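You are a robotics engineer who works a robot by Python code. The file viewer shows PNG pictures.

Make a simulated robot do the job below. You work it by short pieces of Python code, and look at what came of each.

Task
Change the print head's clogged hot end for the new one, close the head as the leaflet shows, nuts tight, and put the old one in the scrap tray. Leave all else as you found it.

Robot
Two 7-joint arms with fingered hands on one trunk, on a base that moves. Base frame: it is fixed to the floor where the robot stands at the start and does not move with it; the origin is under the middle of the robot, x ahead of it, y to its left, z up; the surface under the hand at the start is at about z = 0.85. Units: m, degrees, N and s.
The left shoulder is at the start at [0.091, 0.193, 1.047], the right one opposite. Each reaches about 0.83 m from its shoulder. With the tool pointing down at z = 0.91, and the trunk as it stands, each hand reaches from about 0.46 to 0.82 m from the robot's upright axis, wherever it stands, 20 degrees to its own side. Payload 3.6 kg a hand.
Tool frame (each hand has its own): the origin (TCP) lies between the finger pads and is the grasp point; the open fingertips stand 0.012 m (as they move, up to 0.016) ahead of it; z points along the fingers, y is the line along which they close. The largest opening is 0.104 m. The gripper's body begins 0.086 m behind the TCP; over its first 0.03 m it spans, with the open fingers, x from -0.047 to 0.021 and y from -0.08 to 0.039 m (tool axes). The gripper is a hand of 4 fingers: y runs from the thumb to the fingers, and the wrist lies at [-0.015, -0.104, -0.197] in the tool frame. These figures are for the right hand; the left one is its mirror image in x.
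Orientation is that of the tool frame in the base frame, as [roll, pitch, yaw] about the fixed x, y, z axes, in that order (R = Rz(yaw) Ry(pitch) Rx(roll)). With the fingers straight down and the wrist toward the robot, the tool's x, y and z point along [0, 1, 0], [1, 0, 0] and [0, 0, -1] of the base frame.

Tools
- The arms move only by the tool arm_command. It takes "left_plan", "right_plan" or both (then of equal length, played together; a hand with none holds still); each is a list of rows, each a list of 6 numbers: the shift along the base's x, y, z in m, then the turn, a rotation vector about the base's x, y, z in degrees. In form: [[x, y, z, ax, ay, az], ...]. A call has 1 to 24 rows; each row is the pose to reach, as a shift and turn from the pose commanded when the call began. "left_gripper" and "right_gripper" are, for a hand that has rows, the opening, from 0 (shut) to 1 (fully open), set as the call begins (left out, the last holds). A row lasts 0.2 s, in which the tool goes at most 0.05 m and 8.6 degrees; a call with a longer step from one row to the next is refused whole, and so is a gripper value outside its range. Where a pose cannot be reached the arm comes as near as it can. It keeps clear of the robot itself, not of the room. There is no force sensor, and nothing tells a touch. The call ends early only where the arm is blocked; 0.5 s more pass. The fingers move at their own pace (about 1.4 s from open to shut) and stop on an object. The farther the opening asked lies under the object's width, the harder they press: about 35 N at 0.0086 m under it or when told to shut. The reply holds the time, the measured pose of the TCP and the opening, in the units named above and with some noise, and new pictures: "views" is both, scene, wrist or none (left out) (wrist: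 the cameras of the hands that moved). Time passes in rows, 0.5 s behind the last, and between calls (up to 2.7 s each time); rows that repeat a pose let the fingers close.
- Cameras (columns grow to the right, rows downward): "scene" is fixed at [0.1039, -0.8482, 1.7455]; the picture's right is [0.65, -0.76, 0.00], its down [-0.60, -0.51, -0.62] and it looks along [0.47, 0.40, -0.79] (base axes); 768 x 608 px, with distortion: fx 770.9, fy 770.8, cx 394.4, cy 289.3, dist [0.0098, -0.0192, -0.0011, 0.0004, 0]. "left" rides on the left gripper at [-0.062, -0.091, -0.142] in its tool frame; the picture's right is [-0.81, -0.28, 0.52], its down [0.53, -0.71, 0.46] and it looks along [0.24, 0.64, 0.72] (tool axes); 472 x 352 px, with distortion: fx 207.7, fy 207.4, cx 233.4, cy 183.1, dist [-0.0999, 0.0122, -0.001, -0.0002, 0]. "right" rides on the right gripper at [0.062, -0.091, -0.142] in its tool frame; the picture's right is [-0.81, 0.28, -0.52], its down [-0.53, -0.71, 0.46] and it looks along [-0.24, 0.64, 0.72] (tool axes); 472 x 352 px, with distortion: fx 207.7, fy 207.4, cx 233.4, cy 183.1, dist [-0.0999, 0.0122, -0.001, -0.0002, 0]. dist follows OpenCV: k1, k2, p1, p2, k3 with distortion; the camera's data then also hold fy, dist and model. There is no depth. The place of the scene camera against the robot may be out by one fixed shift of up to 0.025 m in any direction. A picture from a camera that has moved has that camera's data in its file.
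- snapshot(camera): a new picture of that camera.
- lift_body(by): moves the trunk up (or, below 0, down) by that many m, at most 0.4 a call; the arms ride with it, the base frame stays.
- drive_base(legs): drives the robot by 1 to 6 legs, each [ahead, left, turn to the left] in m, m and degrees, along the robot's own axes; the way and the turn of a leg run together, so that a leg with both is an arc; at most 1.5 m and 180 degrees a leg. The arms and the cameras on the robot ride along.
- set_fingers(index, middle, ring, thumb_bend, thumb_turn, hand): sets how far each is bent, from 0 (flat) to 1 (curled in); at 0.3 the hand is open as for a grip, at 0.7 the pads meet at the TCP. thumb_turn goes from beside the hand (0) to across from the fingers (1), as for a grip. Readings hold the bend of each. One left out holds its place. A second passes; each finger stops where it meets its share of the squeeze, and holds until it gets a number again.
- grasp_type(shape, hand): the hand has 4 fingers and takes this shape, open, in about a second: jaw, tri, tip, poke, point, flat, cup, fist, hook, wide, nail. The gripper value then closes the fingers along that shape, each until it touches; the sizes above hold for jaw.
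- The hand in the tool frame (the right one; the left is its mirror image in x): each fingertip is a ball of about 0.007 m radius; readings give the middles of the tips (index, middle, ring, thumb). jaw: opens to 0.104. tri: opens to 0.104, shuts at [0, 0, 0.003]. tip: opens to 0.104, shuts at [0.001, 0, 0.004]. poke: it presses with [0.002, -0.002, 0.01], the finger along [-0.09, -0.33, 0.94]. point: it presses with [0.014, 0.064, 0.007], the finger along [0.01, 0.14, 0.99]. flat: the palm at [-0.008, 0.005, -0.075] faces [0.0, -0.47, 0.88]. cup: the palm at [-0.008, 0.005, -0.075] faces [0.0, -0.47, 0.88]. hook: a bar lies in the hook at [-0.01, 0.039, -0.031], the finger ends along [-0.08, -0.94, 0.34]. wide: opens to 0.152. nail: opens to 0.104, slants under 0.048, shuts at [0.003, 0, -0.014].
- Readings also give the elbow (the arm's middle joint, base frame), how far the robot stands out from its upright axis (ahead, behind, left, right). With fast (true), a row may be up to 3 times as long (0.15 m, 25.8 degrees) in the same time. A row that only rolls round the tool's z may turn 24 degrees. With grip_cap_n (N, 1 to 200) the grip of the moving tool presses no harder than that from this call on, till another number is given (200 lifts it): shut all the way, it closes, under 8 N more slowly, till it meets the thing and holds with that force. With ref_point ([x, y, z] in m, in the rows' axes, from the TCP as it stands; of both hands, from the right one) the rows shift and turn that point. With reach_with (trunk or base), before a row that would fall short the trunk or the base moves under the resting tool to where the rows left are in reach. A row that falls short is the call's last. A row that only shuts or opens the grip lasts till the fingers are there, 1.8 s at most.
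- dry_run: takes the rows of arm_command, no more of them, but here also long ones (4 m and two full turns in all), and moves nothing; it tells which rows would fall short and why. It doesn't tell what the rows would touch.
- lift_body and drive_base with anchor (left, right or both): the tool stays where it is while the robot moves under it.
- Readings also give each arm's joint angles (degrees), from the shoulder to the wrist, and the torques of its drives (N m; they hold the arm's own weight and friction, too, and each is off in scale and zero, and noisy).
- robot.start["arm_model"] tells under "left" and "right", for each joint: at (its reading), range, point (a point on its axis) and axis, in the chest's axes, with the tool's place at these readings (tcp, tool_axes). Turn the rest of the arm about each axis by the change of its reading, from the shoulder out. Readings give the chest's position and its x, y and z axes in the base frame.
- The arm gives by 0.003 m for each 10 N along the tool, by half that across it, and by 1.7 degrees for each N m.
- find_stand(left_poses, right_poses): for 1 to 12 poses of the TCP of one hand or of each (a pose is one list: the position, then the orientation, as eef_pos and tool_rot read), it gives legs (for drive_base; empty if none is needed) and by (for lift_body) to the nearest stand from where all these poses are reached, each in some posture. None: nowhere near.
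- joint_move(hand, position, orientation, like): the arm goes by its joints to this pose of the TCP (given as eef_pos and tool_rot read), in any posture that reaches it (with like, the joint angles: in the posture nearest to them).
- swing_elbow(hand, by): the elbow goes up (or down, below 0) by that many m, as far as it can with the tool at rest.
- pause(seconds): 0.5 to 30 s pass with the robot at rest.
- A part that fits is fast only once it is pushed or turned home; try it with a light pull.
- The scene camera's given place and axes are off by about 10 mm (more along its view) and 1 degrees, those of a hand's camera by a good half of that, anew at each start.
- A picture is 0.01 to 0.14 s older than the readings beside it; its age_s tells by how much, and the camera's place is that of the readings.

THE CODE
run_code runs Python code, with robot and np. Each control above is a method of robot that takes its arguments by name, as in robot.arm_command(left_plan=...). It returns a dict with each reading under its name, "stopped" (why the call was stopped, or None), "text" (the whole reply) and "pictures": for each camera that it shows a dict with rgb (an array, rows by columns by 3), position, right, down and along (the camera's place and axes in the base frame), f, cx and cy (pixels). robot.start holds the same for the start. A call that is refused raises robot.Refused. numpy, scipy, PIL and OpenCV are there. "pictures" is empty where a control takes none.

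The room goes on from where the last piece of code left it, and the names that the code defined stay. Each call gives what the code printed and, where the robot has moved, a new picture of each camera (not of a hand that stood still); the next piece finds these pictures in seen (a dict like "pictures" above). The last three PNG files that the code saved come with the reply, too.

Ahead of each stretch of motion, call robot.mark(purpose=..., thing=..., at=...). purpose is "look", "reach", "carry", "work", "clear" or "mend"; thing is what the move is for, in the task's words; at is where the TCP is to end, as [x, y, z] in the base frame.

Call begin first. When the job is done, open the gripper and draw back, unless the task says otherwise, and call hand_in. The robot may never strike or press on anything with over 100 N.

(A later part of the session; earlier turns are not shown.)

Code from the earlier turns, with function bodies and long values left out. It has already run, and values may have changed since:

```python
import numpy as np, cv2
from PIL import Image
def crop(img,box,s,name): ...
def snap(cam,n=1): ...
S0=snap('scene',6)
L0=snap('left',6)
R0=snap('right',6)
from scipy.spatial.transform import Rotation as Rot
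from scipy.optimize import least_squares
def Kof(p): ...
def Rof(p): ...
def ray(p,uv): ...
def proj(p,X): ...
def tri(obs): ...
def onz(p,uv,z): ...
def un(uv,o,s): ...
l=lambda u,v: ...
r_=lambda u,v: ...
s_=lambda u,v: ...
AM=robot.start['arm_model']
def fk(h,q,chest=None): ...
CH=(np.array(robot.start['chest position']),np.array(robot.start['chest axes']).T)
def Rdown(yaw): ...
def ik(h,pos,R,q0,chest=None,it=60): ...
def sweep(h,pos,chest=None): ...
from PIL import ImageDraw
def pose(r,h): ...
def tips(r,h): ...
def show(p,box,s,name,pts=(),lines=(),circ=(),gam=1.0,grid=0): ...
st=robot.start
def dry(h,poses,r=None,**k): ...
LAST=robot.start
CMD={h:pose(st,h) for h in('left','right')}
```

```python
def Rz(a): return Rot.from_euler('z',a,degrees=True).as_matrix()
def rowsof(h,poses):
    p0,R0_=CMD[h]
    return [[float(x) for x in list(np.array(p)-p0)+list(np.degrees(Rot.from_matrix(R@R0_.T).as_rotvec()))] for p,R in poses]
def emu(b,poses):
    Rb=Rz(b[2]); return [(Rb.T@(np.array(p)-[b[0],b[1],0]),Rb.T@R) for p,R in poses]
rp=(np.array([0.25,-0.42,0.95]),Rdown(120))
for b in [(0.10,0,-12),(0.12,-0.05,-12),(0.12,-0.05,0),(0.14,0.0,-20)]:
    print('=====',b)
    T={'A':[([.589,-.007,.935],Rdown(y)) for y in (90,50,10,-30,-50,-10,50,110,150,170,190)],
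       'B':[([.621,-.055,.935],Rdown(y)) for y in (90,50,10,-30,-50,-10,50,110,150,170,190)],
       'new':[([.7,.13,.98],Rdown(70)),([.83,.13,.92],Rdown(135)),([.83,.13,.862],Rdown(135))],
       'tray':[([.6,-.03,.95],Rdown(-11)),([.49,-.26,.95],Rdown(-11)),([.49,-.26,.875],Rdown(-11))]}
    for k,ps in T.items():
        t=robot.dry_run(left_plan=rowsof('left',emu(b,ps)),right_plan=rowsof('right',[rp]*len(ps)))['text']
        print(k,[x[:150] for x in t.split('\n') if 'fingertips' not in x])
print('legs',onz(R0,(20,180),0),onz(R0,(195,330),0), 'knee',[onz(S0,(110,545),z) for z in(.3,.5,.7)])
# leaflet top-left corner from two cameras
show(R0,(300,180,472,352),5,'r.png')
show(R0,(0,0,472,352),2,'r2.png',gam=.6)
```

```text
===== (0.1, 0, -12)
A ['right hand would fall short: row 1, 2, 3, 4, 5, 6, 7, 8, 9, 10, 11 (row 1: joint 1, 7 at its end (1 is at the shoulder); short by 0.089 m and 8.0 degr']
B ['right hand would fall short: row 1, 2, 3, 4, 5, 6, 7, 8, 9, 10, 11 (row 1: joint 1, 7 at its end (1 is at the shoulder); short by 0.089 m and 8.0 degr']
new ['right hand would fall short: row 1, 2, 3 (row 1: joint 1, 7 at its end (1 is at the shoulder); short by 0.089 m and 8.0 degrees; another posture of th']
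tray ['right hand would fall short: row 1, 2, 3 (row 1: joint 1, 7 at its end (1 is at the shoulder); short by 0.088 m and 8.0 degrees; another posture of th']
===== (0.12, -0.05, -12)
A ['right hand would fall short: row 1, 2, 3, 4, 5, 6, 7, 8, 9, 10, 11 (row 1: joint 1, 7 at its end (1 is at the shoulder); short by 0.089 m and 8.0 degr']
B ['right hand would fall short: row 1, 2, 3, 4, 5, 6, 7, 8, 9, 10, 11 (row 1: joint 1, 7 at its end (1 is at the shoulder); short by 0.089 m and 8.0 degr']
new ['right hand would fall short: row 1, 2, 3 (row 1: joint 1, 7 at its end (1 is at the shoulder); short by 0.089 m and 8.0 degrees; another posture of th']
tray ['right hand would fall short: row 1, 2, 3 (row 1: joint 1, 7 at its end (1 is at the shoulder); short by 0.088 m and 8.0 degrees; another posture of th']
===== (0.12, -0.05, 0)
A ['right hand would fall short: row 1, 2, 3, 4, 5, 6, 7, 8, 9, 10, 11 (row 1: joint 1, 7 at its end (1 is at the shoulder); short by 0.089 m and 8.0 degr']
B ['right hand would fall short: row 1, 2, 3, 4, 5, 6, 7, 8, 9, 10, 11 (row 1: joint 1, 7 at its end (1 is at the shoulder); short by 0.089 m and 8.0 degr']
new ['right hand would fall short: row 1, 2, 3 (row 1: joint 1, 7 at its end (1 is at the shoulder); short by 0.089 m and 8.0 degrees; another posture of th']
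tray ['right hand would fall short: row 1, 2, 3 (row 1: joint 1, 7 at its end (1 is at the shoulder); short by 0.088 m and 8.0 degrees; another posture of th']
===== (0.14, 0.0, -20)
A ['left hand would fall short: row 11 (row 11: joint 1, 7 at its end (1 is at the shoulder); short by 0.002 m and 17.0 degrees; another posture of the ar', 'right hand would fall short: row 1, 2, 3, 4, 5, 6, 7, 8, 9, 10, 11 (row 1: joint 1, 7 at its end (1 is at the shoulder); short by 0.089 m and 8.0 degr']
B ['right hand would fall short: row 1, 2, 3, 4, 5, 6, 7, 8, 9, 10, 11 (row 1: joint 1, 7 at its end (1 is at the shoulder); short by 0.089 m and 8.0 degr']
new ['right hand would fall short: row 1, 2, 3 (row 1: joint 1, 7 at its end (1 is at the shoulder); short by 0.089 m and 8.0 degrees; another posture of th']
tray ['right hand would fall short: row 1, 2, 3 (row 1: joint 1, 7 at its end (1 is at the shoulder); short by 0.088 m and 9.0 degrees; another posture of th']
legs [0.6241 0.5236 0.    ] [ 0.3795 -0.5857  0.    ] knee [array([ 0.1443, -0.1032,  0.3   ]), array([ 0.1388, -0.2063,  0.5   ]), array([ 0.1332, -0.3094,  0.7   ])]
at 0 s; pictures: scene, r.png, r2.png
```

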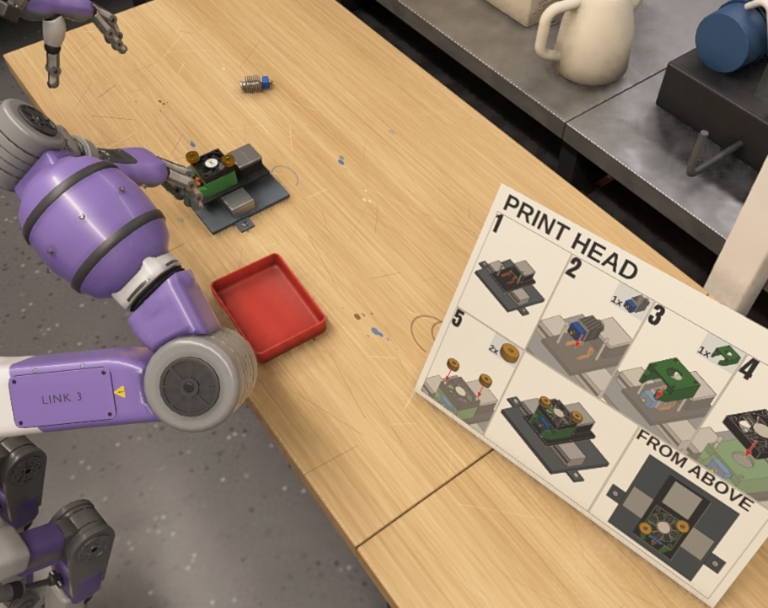

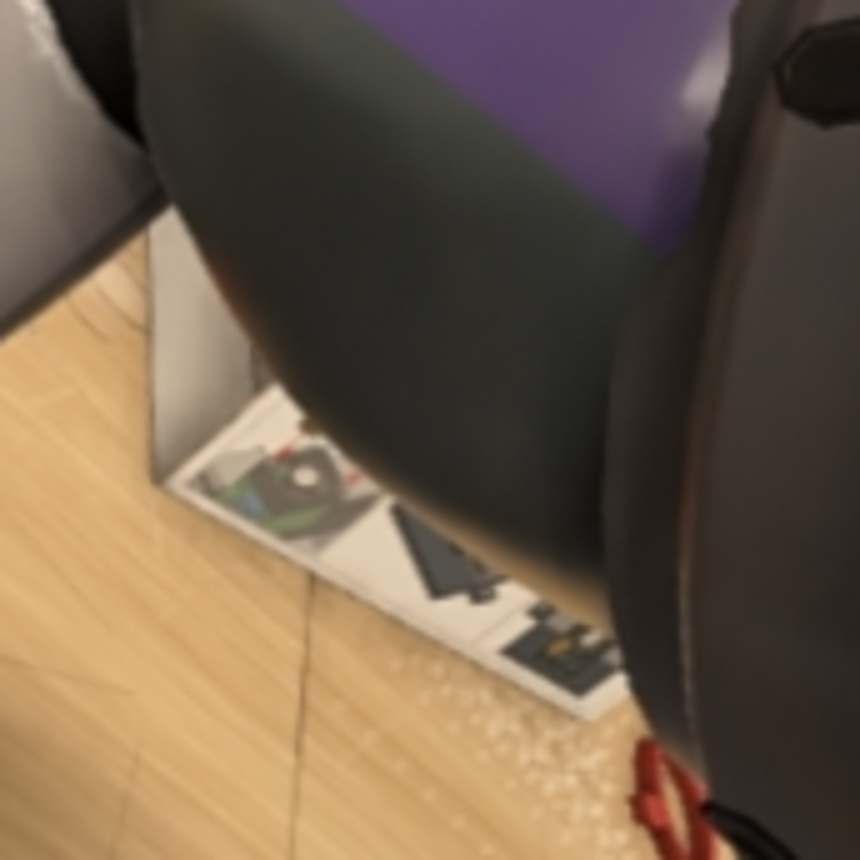

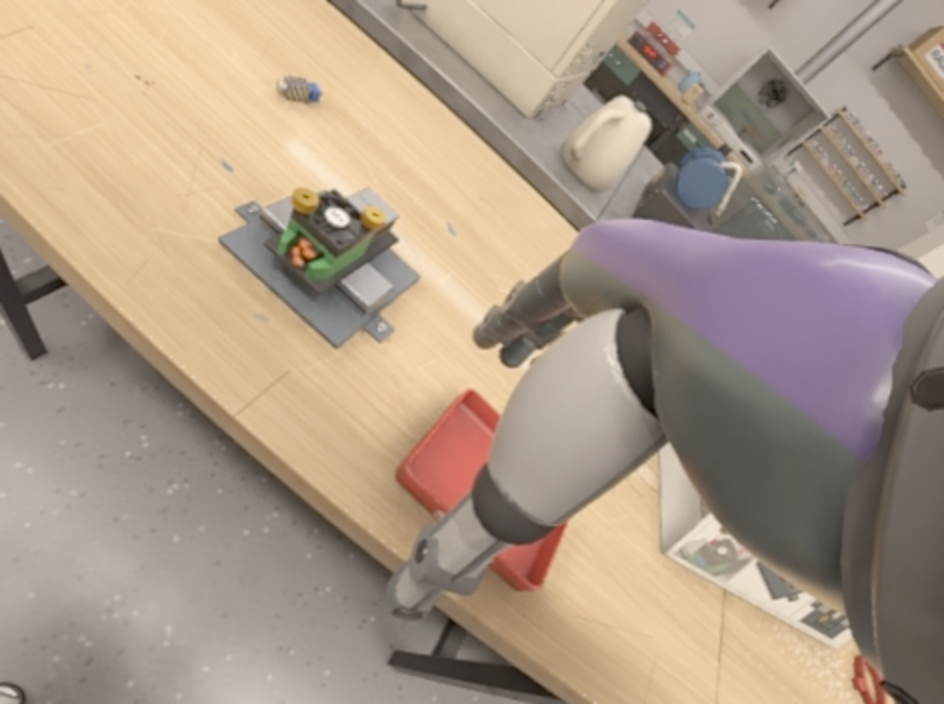

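```python
VIEWS={}
def keep(name,p,r):
    p=dict(p); p['rd']={k:v for k,v in r.items() if k not in('pictures','text')}; VIEWS[name]=p; return p
keep('L0',L0,st); keep('R0',R0,st); keep('S0',S0,st)
def brief(r,h='left'):
    print('stopped',r['stopped'],'t',r['clock'],h,r[h+'_eef_pos'],r[h+'_tool_rot'],'w',r[h+'_grip_width'],'q',r[h+'_joint angles'])
    print('  tips',r[h+'_fingertips'],'bend',r[h+'_bend'],'tq',r[h+'_joint torques'],'elbow',r[h+'_elbow'],'chest',r['chest position'])
robot.mark(purpose='reach',thing='front nut of the print head',at=[0.589,-0.007,0.935])
r=robot.drive_base(legs=[[0.11,-0.008,-12]]); print(r['text'])
LAST=r
keep('L1',snap('left',4),r); keep('R1',snap('right',4),r); keep('S1',snap('scene',4),r)
r=robot.grasp_type(shape='tri',hand='left'); brief(r); LAST=r
keep('L1b',snap('left',4),r); keep('S1b',snap('scene',4),r)
```

```text
clock: 1.5
left_eef_pos: [0.6908, 0.0263, 1.0305]
left_tool_rot: [180.0, 0.1, 78.1]
left_grip_width: 0.1037
left_shape: jaw
left_bend: [0.3, 0.3, 0.3, 0.3, 0.97]
left_fingertips: [[-0.0061, 0.0587, 0.0029], [0.0105, 0.059, 0.0045], [0.028, 0.06, -0.0006], [-0.0003, -0.0587, 0.0018]]
left_joint angles: [115.0, 34.9, -38.7, 106.6, 56.2, -115.2, 46.4]
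left_joint torques: [15.16, 0.5, 4.42, 0.42, -0.33, 0.54, 0.08]
left_elbow: [0.5317, 0.2553, 1.0224]
right_eef_pos: [0.4834, -0.2666, 1.0267]
right_tool_rot: [179.8, 0.0, 78.0]
right_grip_width: 0.1038
right_shape: jaw
right_bend: [0.3, 0.3, 0.3, 0.3, 0.97]
right_fingertips: [[0.0061, 0.0584, 0.0026], [-0.0106, 0.0589, 0.0044], [-0.0279, 0.0587, 0.0003], [0.0003, -0.0591, 0.002]]
right_joint angles: [125.8, 51.2, -45.7, 135.3, -96.6, 115.2, -106.1]
right_joint torques: [10.69, 0.25, 5.17, -4.31, -0.61, -0.16, -0.07]
right_elbow: [0.3145, -0.4958, 1.0688]
trunk travel left (down, up): [-0.275, 0.261]
robot x, y, heading: [0.1087, -0.018, -11.9]
stands out: [0.635, 0.288, 0.433, 0.497]
chest position: [0.1827, -0.0347, 1.0584]
chest axes: [[0.7963, -0.168, -0.5811], [0.2066, 0.9784, 0.0002], [0.5686, -0.1202, 0.8138]]
stopped None t 2.4 left [0.6907, 0.0264, 1.031] [180.0, 0.1, 78.1] w 0.1021 q [115.0, 34.9, -38.7, 106.6, 56.2, -115.2, 46.4]
  tips [[-0.0094, 0.059, 0.0022], [0.0087, 0.0591, 0.0039], [0.0248, -0.0069, -0.0504], [-0.0003, -0.0587, 0.0018]] bend [0.31, 0.3, 0.93, 0.3, 0.97] tq [15.51, 0.38, 4.29, 0.64, -0.34, 0.54, 0.07] elbow [0.5328, 0.2534, 1.0199] chest [0.1826, -0.0344, 1.0585]
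at 2 s; pictures: scene, right, left
```

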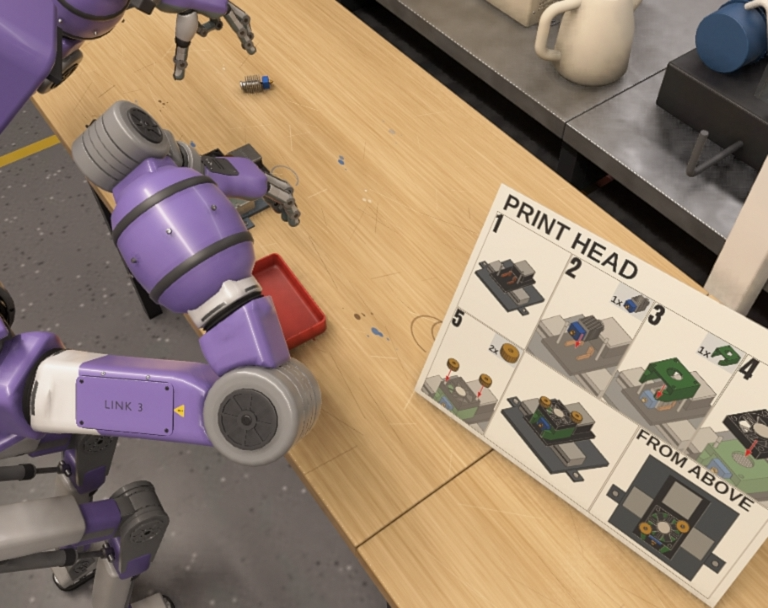

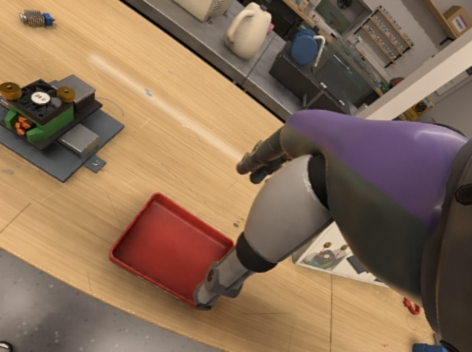

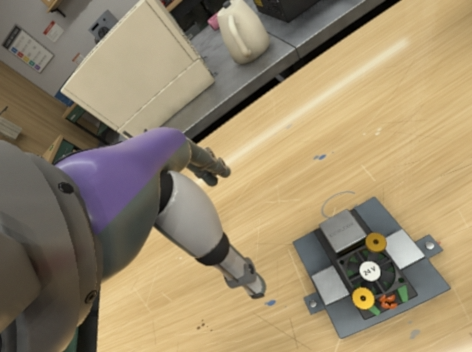

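```python
V=VIEWS
show(V['L1b'],(285,185,465,345),6,'l.png',gam=.8)
show(V['R1'],(0,60,140,190),7,'r.png',gam=.8)
show(V['S1b'],(150,0,290,110),7,'s.png',circ=[(x,.007) for x in tips(LAST,'left')])
for k in ('L1','L1b','L0'):
    p=V[k]; t,R=pose(p['rd'],'left'); print(k,p['position'],R.T@(p['position']-t),(R.T@Rof(p)).T)
for i in range(5):
    p=snap('left'); print(p['position'],p['along'],p['right'])
```

```text
L1 [ 0.5874 -0.0156  1.1725] [-0.0626 -0.0925 -0.1419] [[-0.8094 -0.2742  0.5194]
 [ 0.5332 -0.7138  0.4541]
 [ 0.2462  0.6445  0.7239]]
L1b [ 0.5872 -0.0155  1.1729] [-0.0626 -0.0926 -0.1418] [[-0.8095 -0.2739  0.5194]
 [ 0.5332 -0.7133  0.4548]
 [ 0.2459  0.6451  0.7235]]
L0 [0.4679 0.1012 1.1746] [-0.0625 -0.0907 -0.1446] [[-0.8088 -0.2771  0.5187]
 [ 0.5352 -0.7125  0.4538]
 [ 0.2438  0.6447  0.7245]]
[ 0.5872 -0.0155  1.1729] [ 0.6816  0.1063 -0.7239] [-0.4351 -0.7365 -0.518 ]
[ 0.5872 -0.0155  1.1729] [ 0.6816  0.1063 -0.7239] [-0.4351 -0.7365 -0.518 ]
[ 0.5872 -0.0155  1.1729] [ 0.6816  0.1063 -0.7239] [-0.4351 -0.7365 -0.518 ]
[ 0.5872 -0.0155  1.1729] [ 0.6816  0.1063 -0.7239] [-0.4351 -0.7365 -0.518 ]
[ 0.5872 -0.0155  1.1729] [ 0.6816  0.1063 -0.7239] [-0.4351 -0.7365 -0.518 ]
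at 2 s; pictures: l.png, r.png, s.png
```

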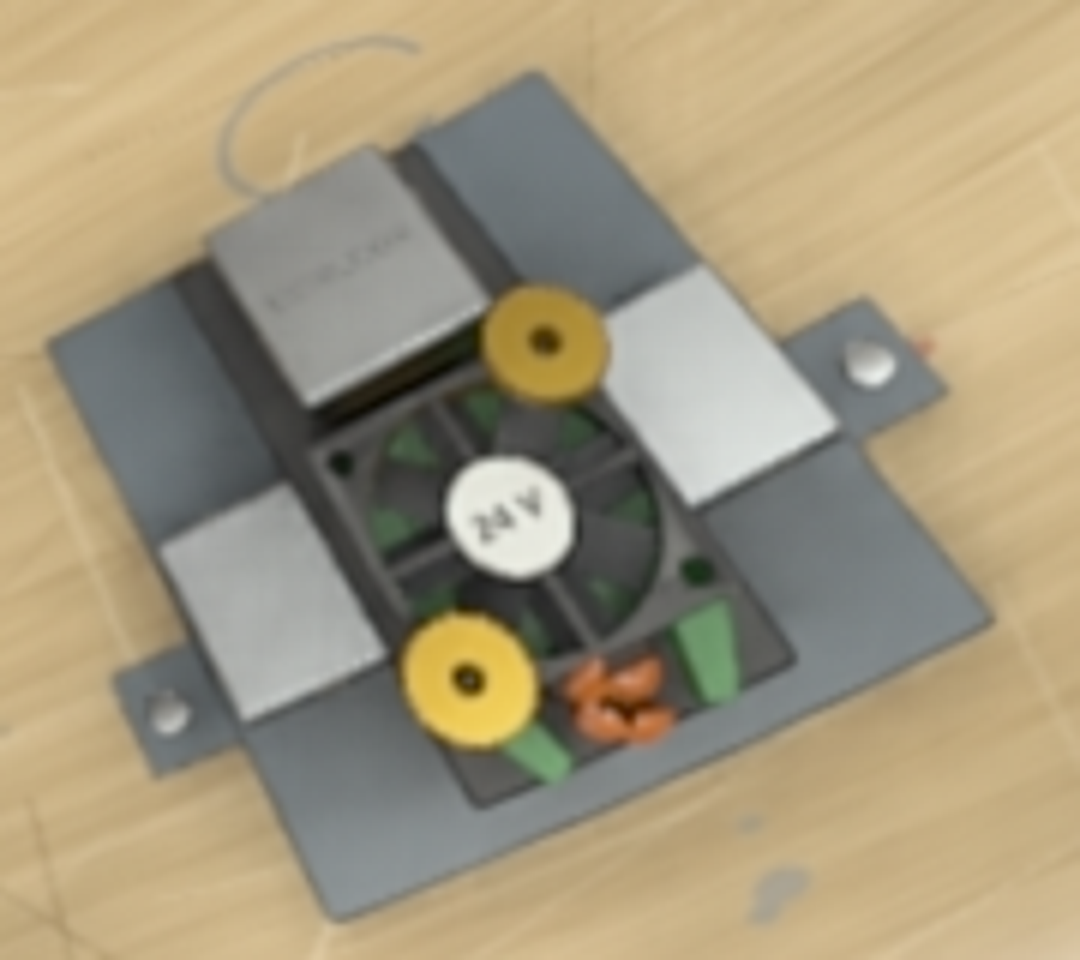

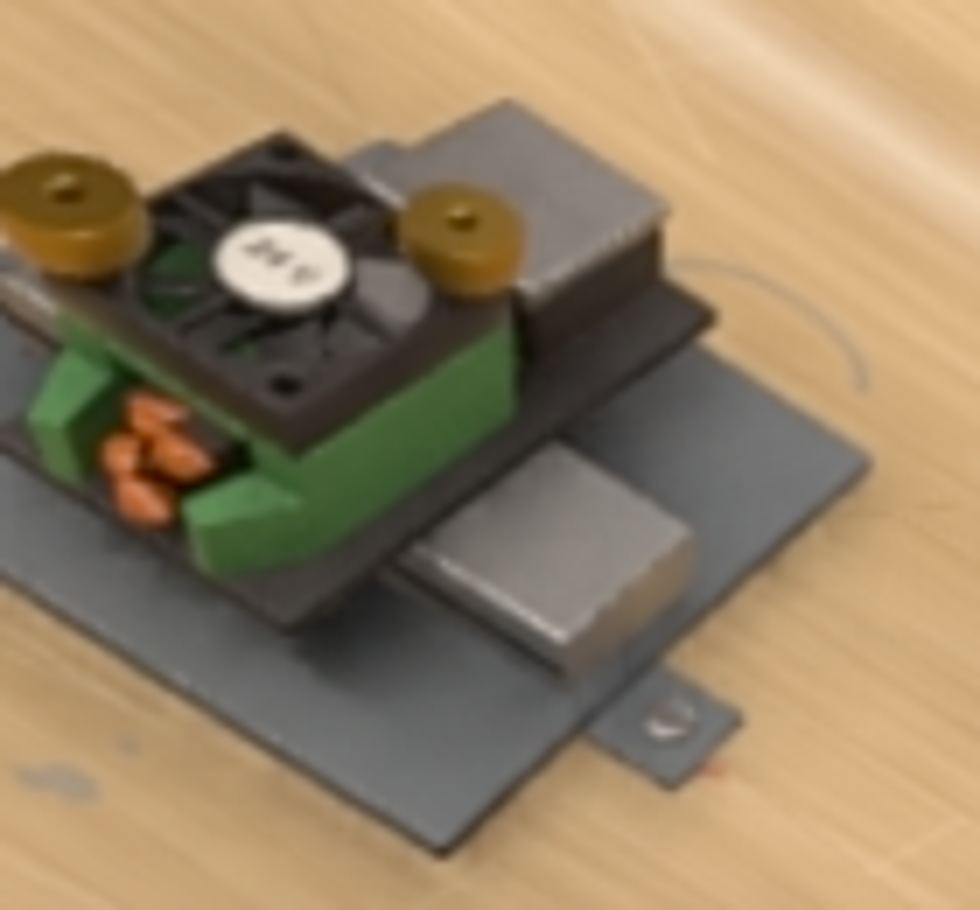

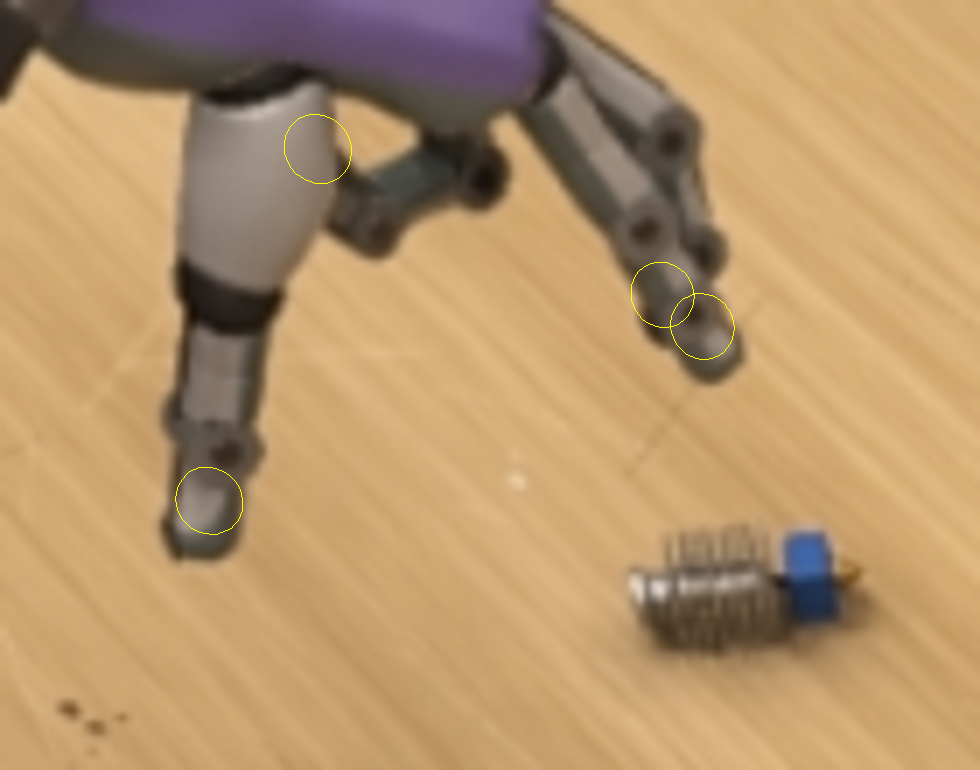

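```python
OBS=[]  # (view, name, uv, sigma)
def add(view,o,s,d,sig=0.35):
    for k,uv in d.items(): OBS.append((view,k,un(uv,o,s),sig))
add('L0',(320,85),7,dict(nutA=(478,454),nutB=(584,204),fanc=(531,369),pFL=(288,866),pFR=(996,608),pRL=(50,402),scR=(902,401),scL=(137,695),mRR=(427,130),mRL=(247,214),hFR=(706,402),hRL=(367,341),cFR=(794,574),cFL=(458,706),
  rFR=(862,403),rRR=(749,281),rFL=(228,655),rRL=(158,522),tFR=(979,431),tRR=(909,355),tFL=(120,760),tRL=(80,681),mFL=(335,331),red=(963,401),blob=(722,791),cRL=(203,298)))
add('R0',(100,75),8,dict(nutA=(423,186),nutB=(703,258),fanc=(549,269),pFL=(73,355),pFR=(545,783),pRR=(885,508),scR=(729,709),scL=(211,237),mRR=(796,266),mRL=(672,147),hFR=(560,370),cFR=(483,570),cFL=(256,375),cRR=(798,358),
  rFR=(672,620),rRR=(774,545),tFR=(722,769),tRR=(779,716),tFL=(138,238),tRL=(215,203),red=(751,761)))
add('S0',(160,60),6,dict(nutA=(192,570),nutB=(407,590),fanc=(309,617),pFR=(320,1036),pRR=(779,810),scR=(509,984),mRR=(609,581),mRL=(533,501),hFR=(275,693),hRL=(343,545),cRR=(657,675),
  rFR=(436,893),rRR=(566,842),tFR=(492,1034),tRR=(569,993),red=(527,1028),mFR=(478,641),blob=(171,944)))
add('L1b',(285,185),6,dict(nutA=(469,680),nutB=(545,341),fanc=(510,516),hFR=(698,571),hRL=(342,463),pFL=(337,922),pFR=(995,622),pRR=(537,68),pRL=(47,346),scR=(869,364),scL=(169,712),mRR=(372,143),mRL=(204,240),mFL=(308,406),mFR=(490,303),cFR=(798,658),cFL=(481,809),
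  rFR=(840,424),rRR=(702,263),rFL=(247,722),rRL=(159,549),tFR=(949,390),tRR=(864,295),tFL=(157,778),tRL=(111,679),red=(925,347),blob=(749,822)))
add('R1',(0,60),7,dict(nutA=(66,189),nutB=(462,220),fanc=(282,266),hFR=(286,385),hRL=(288,153),pFR=(442,850),pRR=(874,461),scR=(671,720),mRR=(669,208),mRL=(508,98),mFR=(525,290),cFR=(290,628),cRR=(719,316),rFR=(567,640),rRR=(692,535),tFR=(672,787),tRR=(744,716),red=(711,769),blob=(127,744)))
# fingertips: (view, hand, index, uv)
TIP=[('L0','left',0,un((378,260),(160,130),6),1.2),('L0','left',1,un((307,310),(160,130),6),1.2),
     ('R0','right',0,un((372,235),(180,130),6),1.2),('R0','right',1,un((453,290),(180,130),6),1.2),
     ('S0','left',0,un((512,241),(20,0),5),1.0),('S0','right',0,un((886,1020),(20,0),5),1.0),('S0','left',3,un((168,412),(20,0),5),1.5),
     ('S1b','left',0,un((710,348),(150,0),7),1.0),('S1b','left',3,un((203,522),(150,0),7),1.5)]
G0=dict(x=.604,y=-.03,psi=-12*np.pi/180,s=.02,zn=.936,zf=.923,zl=.924,up1=-.05,up2=.09,wp=.07,zp=.855,us=0.005,ws=.08,zs=.856,um1=.03,um2=.07,wm=.02,zm=.91,uc1=-.04,uc2=.08,wc=.03,zc=.88,ur1=-.01,ur2=.02,wr=.07,zr=.87,ut1=-.01,ut2=.01,wt=.09,zt=.853,z0=.85,rx=.58,ry=-.12,bx=.54,by=-.02)
def hpts(g):
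    d=dict(nutA=(-g['s'],g['s'],g['zn']),nutB=(g['s'],-g['s'],g['zn']),fanc=(0,0,g['zl']),hFR=(-g['s'],-g['s'],g['zf']),hRL=(g['s'],g['s'],g['zf']),scR=(g['us'],-g['ws'],g['zs']),scL=(g['us'],g['ws'],g['zs']))
    for c in 'pmcrt':
        for a,u in(('F','1'),('R','2')):
            for b,sg in(('L',1),('R',-1)): d[c+a+b]=(g['u'+c+u],sg*g['w'+c],g['z'+c])
    Rh=Rz(np.degrees(g['psi'])); o=np.array([g['x'],g['y'],0])
    d={k:o+Rh@np.array(v) for k,v in d.items()}
    d['red']=np.array([g['rx'],g['ry'],g['z0']]); d['blob']=np.array([g['bx'],g['by'],g['z0']])
    return d
def corr(p,m,dv=None):
    q=dict(p); R=Rof(p); pos=np.array(p['position'])+R@m[:3]; R=R@Rot.from_rotvec(m[3:]).as_matrix()
    if dv is not None: pos=pos+dv[:3]; R=Rot.from_rotvec(dv[3:]).as_matrix()@R
    q['position']=pos; q['right'],q['down'],q['along']=R.T; return q
def BA(verbose=True):
    global G,MNT,DV
    gk=list(G0); vs=sorted({o[0] for o in OBS if o[0][0]!='S'})
    def unpack(x):
        g=dict(zip(gk,x[:len(gk)])); i=len(gk); m={c:x[i+6*j:i+6*j+6] for j,c in enumerate('SLR')}; i+=18
        dv={v:x[i+6*j:i+6*j+6] for j,v in enumerate(vs)}; return g,m,dv
    def res(x,split=False):
        g,m,dv=unpack(x); H=hpts(g); out=[]; cams={v:corr(V[v],m[v[0]],dv.get(v)) for v in {o[0] for o in OBS}|{t[0] for t in TIP}}
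        for v,c in cams.items():
            oo=[o for o in OBS if o[0]==v]
            if oo: out.append(((proj(c,[H[o[1]] for o in oo])-np.array([o[2] for o in oo]))/np.array([[o[3]] for o in oo])).ravel())
        a=np.concatenate(out); b=np.concatenate([(proj(cams[v],tips(V[v]['rd'],h)[i])[0]-uv)/sg for v,h,i,uv,sg in TIP])
        pr=[m['S']/[.012,.012,.015,.012,.012,.012],m['L']/([.004]*3+[.007]*3),m['R']/([.004]*3+[.007]*3)]+[d/([.0008]*3+[.002]*3) for d in dv.values()]
        if split: return a,b
        return np.concatenate([a,b]+pr)
    x0=np.r_[[G0[k] for k in gk],np.zeros(18+6*len(vs))]
    s=least_squares(res,x0,x_scale=0.001,loss='soft_l1',f_scale=2.); G,MNT,DV=unpack(s.x)
    sd=np.sqrt(np.diag(np.linalg.inv(s.jac.T@s.jac))); a,b=res(s.x,True)
    if verbose:
        print({k:round(float(v),4) for k,v in G.items()}); print('psi',np.degrees(G['psi']),'sd xy,zn',sd[0],sd[1],sd[4]); print('rms',np.sqrt(np.mean(a**2)),'tips',b.round(1))
        for c in MNT: print(c,MNT[c][:3]*1000,np.degrees(MNT[c][3:]))
        for v in DV: print(v,DV[v][:3]*1000,np.degrees(DV[v][3:]))
        H=hpts(G); print('A',H['nutA'],'B',H['nutB'])
BA()
```

```text
{'x': 0.6007, 'y': -0.0377, 'psi': -0.217, 's': 0.0198, 'zn': 0.9366, 'zf': 0.9238, 'zl': 0.9236, 'up1': -0.0488, 'up2': 0.0888, 'wp': 0.0686, 'zp': 0.8581, 'us': -0.0001, 'ws': 0.0812, 'zs': 0.8583, 'um1': 0.0349, 'um2': 0.0741, 'wm': 0.0198, 'zm': 0.9104, 'uc1': -0.0387, 'uc2': 0.0784, 'wc': 0.031, 'zc': 0.8842, 'ur1': -0.0084, 'ur2': 0.0287, 'wr': 0.0633, 'zr': 0.8789, 'ut1': -0.0113, 'ut2': 0.0114, 'wt': 0.0906, 'zt': 0.855, 'z0': 0.8529, 'rx': 0.5781, 'ry': -0.1281, 'bx': 0.5383, 'by': -0.0353}
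psi -12.435715669166136 sd xy,zn 0.0014174526489137563 0.0007257770985130118 0.0016037188973443384
rms 0.7702031813252805 tips [  0.1   0.2   0.7   0.6   0.7  -0.1  -0.3   0.3   0.    0.9 -12.7  -6.    0.4   0.6   1.8  -0.3   1.4   0.3]
S [-20.4692 -14.4448  27.138 ] [-0.0493  0.5114  0.0163]
L [-0.5926  0.5784 -9.1557] [-0.0696  0.5199  0.5255]
R [0.9902 4.5036 9.4609] [0.1728 0.2256 0.186 ]
L0 [-0.2444  0.3674 -0.241 ] [0.0417 0.0547 0.0769]
L1b [-0.0044 -0.4053  0.429 ] [-0.046  -0.0119 -0.1286]
R0 [ 0.2812 -0.7244 -0.0681] [-0.0184 -0.0092 -0.1031]
R1 [-0.1149  0.5504 -0.1612] [ 0.0155 -0.0187  0.0882]
A [ 0.5856 -0.014   0.9366] B [ 0.6158 -0.0613  0.9366]
at 2 s; pictures: none, as the robot has not moved
```

```python
TIP=[t if not(t[0]=='S0' and t[1]=='right') else ('S0','right',2,t[3],1.5) for t in TIP]
BA()
from scipy.interpolate import CubicSpline, PchipInterpolator
CMD={'left':(np.array([0.6908,0.0263,1.0308]),Rot.from_euler('xyz',[180,0.1,78.1],degrees=True).as_matrix()),
     'right':(np.array([0.4836,-0.2666,1.0267]),Rot.from_euler('xyz',[179.9,0,78.05],degrees=True).as_matrix())}
YAW={'left':78.1,'right':78.05}
LOG=[]
def path(h,wps,n=None,vmax=0.035,wmax=8.0,ease=True):
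    """wps: list of (x,y,z,yaw); smooth curve from the commanded pose"""
    W=np.array([list(CMD[h][0])+[YAW[h]]]+[list(w) for w in wps],float)
    d=np.maximum(np.linalg.norm(np.diff(W[:,:3],axis=0),axis=1)/vmax,np.abs(np.diff(W[:,3]))/wmax); d=np.maximum(d,1e-3)
    s=np.r_[0,np.cumsum(d)]; f=PchipInterpolator(s,W) if len(W)>2 else (lambda t:W[0]+np.outer(np.atleast_1d(t)/s[-1],W[1]-W[0]))
    tt=np.linspace(0,s[-1],400); Q=f(tt); dd=np.maximum(np.linalg.norm(np.diff(Q[:,:3],axis=0),axis=1)/vmax,np.abs(np.diff(Q[:,3]))/wmax); ss=np.r_[0,np.cumsum(dd)]+1e-9*np.arange(400)
    m=n or max(1,int(np.ceil(ss[-1]+(1 if ease and ss[-1]>2 else 0))))
    w=np.ones(m)
    if ease and m>2: w[0]=.55; w[-1]=.45
    u=np.cumsum(w)/w.sum()*ss[-1]
    return [tuple(x) for x in f(np.interp(u,ss,tt))]
def go(rows,grip=None,cap=None,right=None,views='none',quiet=False,**k):
    global LAST
    a=dict(k); a['left_plan']=rowsof('left',[(w[:3],Rdown(w[3])) for w in rows])
    if right: a['right_plan']=rowsof('right',[(w[:3],Rdown(w[3])) for w in right])
    if grip is not None: a['left_gripper']=float(grip)
    if cap is not None: a['grip_cap_n']=cap
    r=robot.arm_command(views=views,**a); LAST=r
    CMD['left']=(np.array(rows[-1][:3]),Rdown(rows[-1][3])); YAW['left']=rows[-1][3]
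    if right: CMD['right']=(np.array(right[-1][:3]),Rdown(right[-1][3])); YAW['right']=right[-1][3]
    p,R=pose(r,'left'); e=p-CMD['left'][0]; er=np.degrees(Rot.from_matrix(R@CMD['left'][1].T).as_rotvec())
    LOG.append((rows[-1],{k:v for k,v in r.items() if k not in('pictures','text')}))
    if not quiet: brief(r); print('  err mm',(e*1000).round(1),'deg',er.round(2))
    if r['stopped']: print('STOPPED',r['text'][:600])
    return r
def chk(rows,right=None):
    a={'left_plan':rowsof('left',[(w[:3],Rdown(w[3])) for w in rows])}
    if right: a['right_plan']=rowsof('right',[(w[:3],Rdown(w[3])) for w in right])
    t=robot.dry_run(**a)['text']; return [x for x in t.split('\n') if 'fingertips' not in x]
H=hpts(G); A=H['nutA']
rl=path('left',[(A[0],A[1],0.975,-35)]); rr=path('right',[(0.418,-0.427,0.967,78)],n=len(rl))
print(len(rl),chk(rl,rr))
print(chk([(A[0],A[1],0.93,y) for y in range(-35,186,20)],[rr[-1]]*12))
```

```text
{'x': 0.6035, 'y': -0.0379, 'psi': -0.2137, 's': 0.02, 'zn': 0.9327, 'zf': 0.9198, 'zl': 0.9197, 'up1': -0.0491, 'up2': 0.0895, 'wp': 0.069, 'zp': 0.8537, 'us': 0.0, 'ws': 0.0819, 'zs': 0.8537, 'um1': 0.0351, 'um2': 0.0745, 'wm': 0.0199, 'zm': 0.9065, 'uc1': -0.039, 'uc2': 0.0789, 'wc': 0.0312, 'zc': 0.8801, 'ur1': -0.0084, 'ur2': 0.029, 'wr': 0.0637, 'zr': 0.8745, 'ut1': -0.0113, 'ut2': 0.0116, 'wt': 0.0913, 'zt': 0.8504, 'z0': 0.8484, 'rx': 0.5811, 'ry': -0.1291, 'bx': 0.5406, 'by': -0.0356}
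psi -12.242181953862831 sd xy,zn 0.0011234499785129682 0.0007162864079432988 0.0012977721067944775
rms 0.7468240677625064 tips [-0.1 -0.1  0.5  0.3  0.7 -0.5 -0.2 -0.  -0.4  1.  -0.   0.9  0.1  0.1  0.1 -0.5  0.3 -0.3]
S [-1.7617  3.7887 28.5867] [ 0.7418 -0.1802 -0.0892]
L [-0.3219  0.285  -6.368 ] [-0.1501  0.421   0.4113]
R [ 1.6118  4.7192 12.3886] [0.2142 0.1538 0.0219]
L0 [-0.6149  0.3134 -0.2014] [0.0472 0.0946 0.0725]
L1b [ 0.3714 -0.4385  0.3537] [-0.0572 -0.0445 -0.109 ]
R0 [-0.0015 -0.7068 -0.0713] [-0.0229  0.03   -0.094 ]
R1 [ 0.168   0.4329 -0.1662] [ 0.0089 -0.055   0.0963]
A [ 0.5882 -0.0141  0.9327] B [ 0.6188 -0.0617  0.9327]
16 ['every row is in reach']
['every row is in reach']
at 2 s; pictures: scene
```

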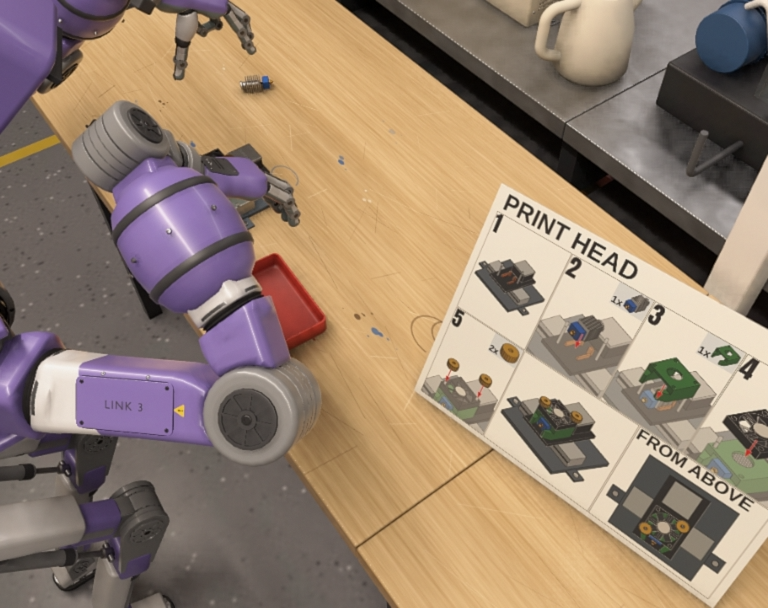

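```python
def look(n,k=4,cams='LS'):
    for c in cams: keep(c+n,snap({'L':'left','S':'scene','R':'right'}[c],k),LAST)
def cam(v): return corr(V[v],MNT[v[0]],DV.get(v))
rl=path('left',[(A[0],A[1],0.965,-35)]); rr=path('right',[(0.418,-0.427,0.967,78)],n=len(rl))
robot.mark(purpose='reach',thing='front nut of the print head',at=[float(A[0]),float(A[1]),0.932])
r=go(rl,grip=0.36,right=rr); brief(r,'right')
look('2',cams='LSR')
H=hpts(G)
show(cam('L2'),(160,130,350,320),6,'l.png',pts=list(H.values()),circ=[(x,.007) for x in tips(LAST,'left')[[0,1,3]]],gam=.8)
show(cam('S2'),(140,80,300,240),6,'s.png',pts=list(H.values()),circ=[(x,.007) for x in tips(LAST,'left')[[0,1,3]]],gam=.8)
```

```text
stopped None t 6.1 left [0.5863, -0.0148, 0.9656] [-179.8, -0.3, -35.2] w 0.0384 q [111.9, 37.4, -47.6, 96.3, 113.6, -102.3, -48.0]
  tips [[-0.0075, 0.025, 0.004], [0.0092, 0.0263, 0.0035], [0.0249, -0.0066, -0.0554], [-0.0007, -0.0256, 0.0031]] bend [0.56, 0.56, 0.95, 0.55, 1.0] tq [14.99, 1.27, 5.11, 0.5, 0.41, 0.45, 0.07] elbow [0.5281, 0.264, 1.0013] chest [0.1827, -0.0344, 1.0581]
  err mm [-1.9 -0.7  0.6] deg [-0.01 -0.36 -0.2 ]
stopped None t 6.1 right [0.4168, -0.4264, 0.9685] [179.8, 0.0, 78.0] w 0.1037 q [115.2, 101.9, -52.2, 137.5, -90.5, 77.5, -141.3]
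  tips [[0.0061, 0.0584, 0.0026], [-0.0106, 0.0589, 0.0044], [-0.0279, 0.0587, 0.0003], [0.0003, -0.0591, 0.002]] bend [0.3, 0.3, 0.3, 0.3, 0.97] tq [4.43, 3.02, 6.22, -3.97, -0.54, -0.46, -0.04] elbow [0.0601, -0.5206, 1.073] chest [0.1827, -0.0344, 1.0581]
at 6 s; pictures: scene, right, left, l.png, s.png
```

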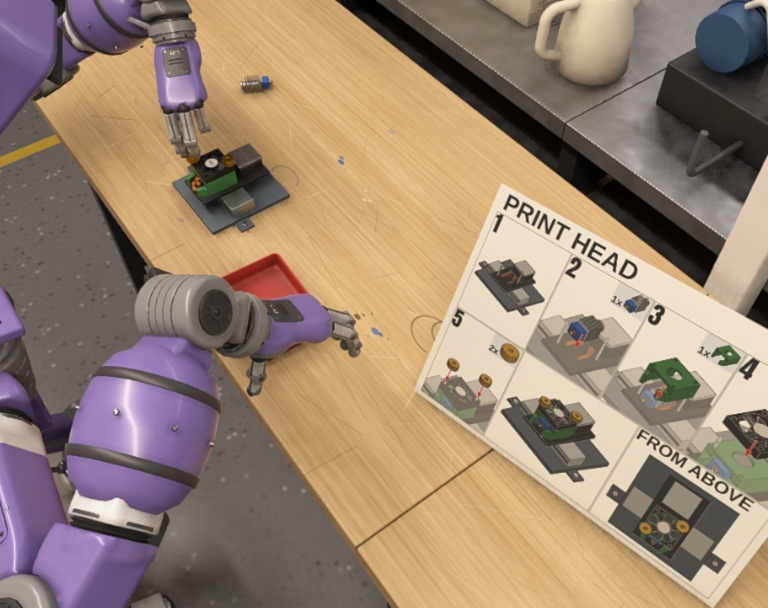

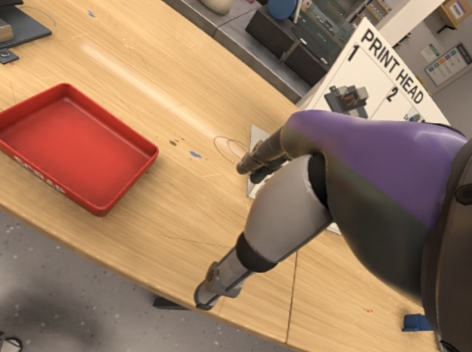

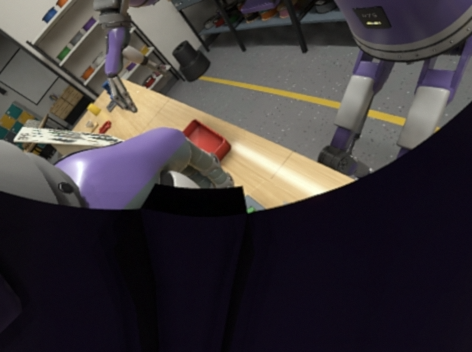

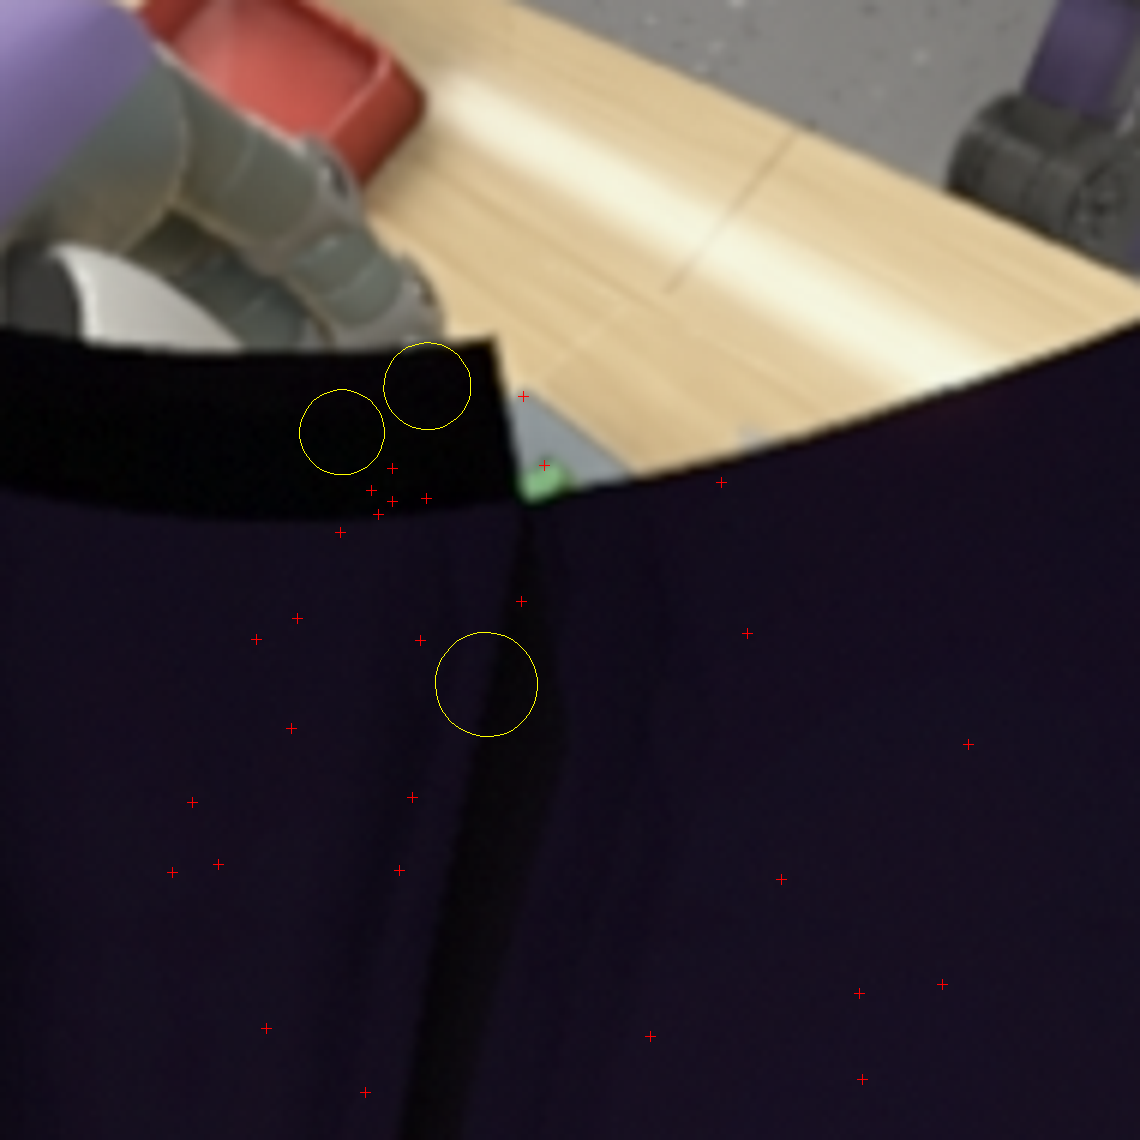

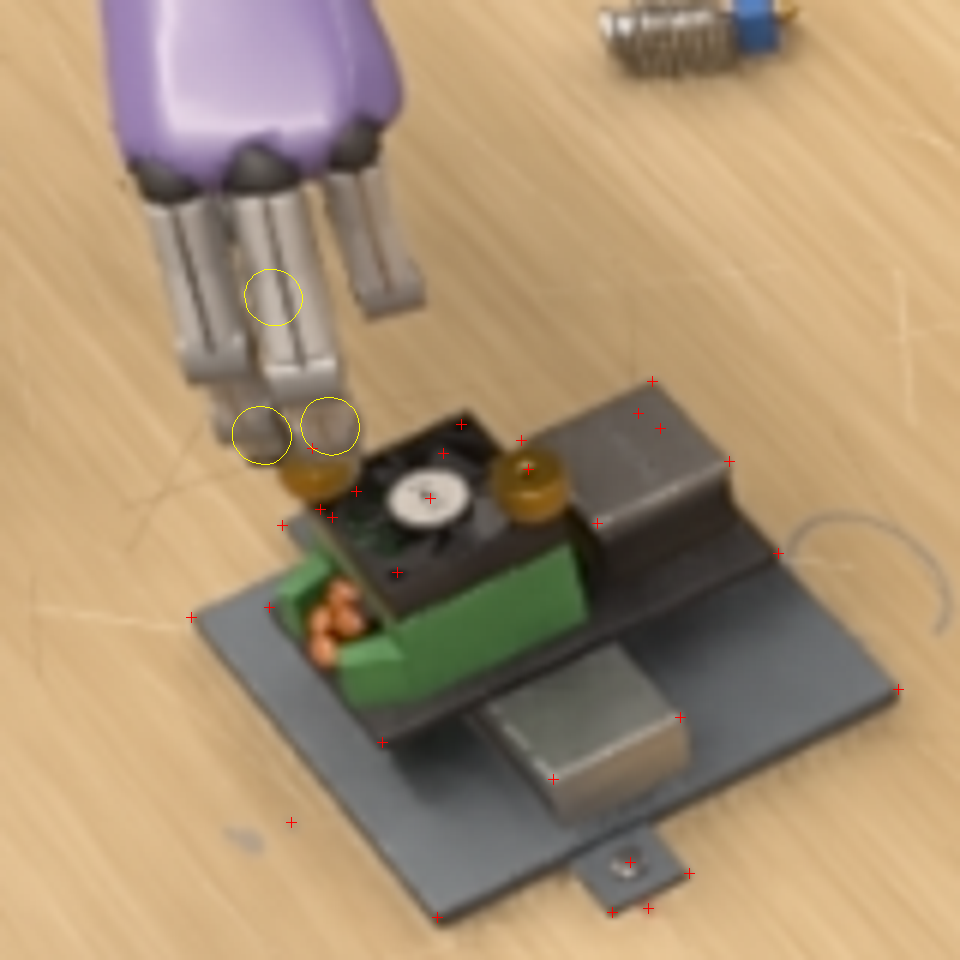

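```python
for k in ('L0','L1','L1b','L2','R0','R1','R2'):
    h='left' if k[0]=='L' else 'right'
    p=V[k]; t,R=pose(p['rd'],h); print(k,R.T@(p['position']-t), np.degrees(Rot.from_matrix(R.T@Rof(p)).as_rotvec()))
def chest(r): return np.array(r['chest position']),np.array(r['chest axes']).T
for k in ('L0','L1','L1b','L2'):
    rd=V[k]['rd']; print(fk('left',rd['left_joint angles'],chest(rd))[0]-rd['left_eef_pos'])
# nut diameter from the top view
c=cam('L1b')
for nm,uv in (('A',[(402,672),(539,690),(465,613),(475,747)]),('B',[(482,340),(610,348),(543,284),(548,403)])):
    print(nm,[round(1000*np.linalg.norm(onz(c,un(u,(285,185),6),G['zn'])-H['nut'+nm]),1) for u in uv])
def ring(c,r,z): t=np.linspace(0,2*np.pi,50); return np.c_[c[0]+r*np.cos(t),c[1]+r*np.sin(t),np.full(50,z)]
show(cam('R1'),(0,70,90,120),12,'r.png',lines=[ring(H[n],.011,G['zn']-dz) for n in('nutA','nutB') for dz in(0,.009)],gam=.8)
show(cam('L0'),(365,100,425,170),14,'l.png',lines=[ring(H[n],.011,G['zn']-dz) for n in('nutA','nutB') for dz in(0,.009)],gam=.8)
```

```text
L0 [-0.0625 -0.0907 -0.1446] [ -33.4405  -48.1722 -142.3352]
L1 [-0.0626 -0.0925 -0.1419] [ -33.59    -48.2003 -142.4675]
L1b [-0.0626 -0.0926 -0.1418] [ -33.5818  -48.2653 -142.4549]
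L2 [-0.0621 -0.0926 -0.141 ] [ -33.4445  -48.2175 -142.4484]
R0 [ 0.0625 -0.09   -0.1423] [-33.4261  48.1994 142.5069]
R1 [ 0.0616 -0.0915 -0.1424] [-33.2035  47.9693 142.5383]
R2 [ 0.0627 -0.0888 -0.1405] [-33.1465  48.0781 142.4894]
[-0.0011  0.0003  0.001 ]
[-0.0014 -0.0001  0.0003]
[-0.0014 -0.0001  0.0001]
[0.0003 0.0009 0.0004]
A [np.float64(10.0), np.float64(9.9), np.float64(10.2), np.float64(9.7)]
B [np.float64(9.8), np.float64(9.6), np.float64(9.9), np.float64(10.4)]
at 6 s; pictures: r.png, l.png
```

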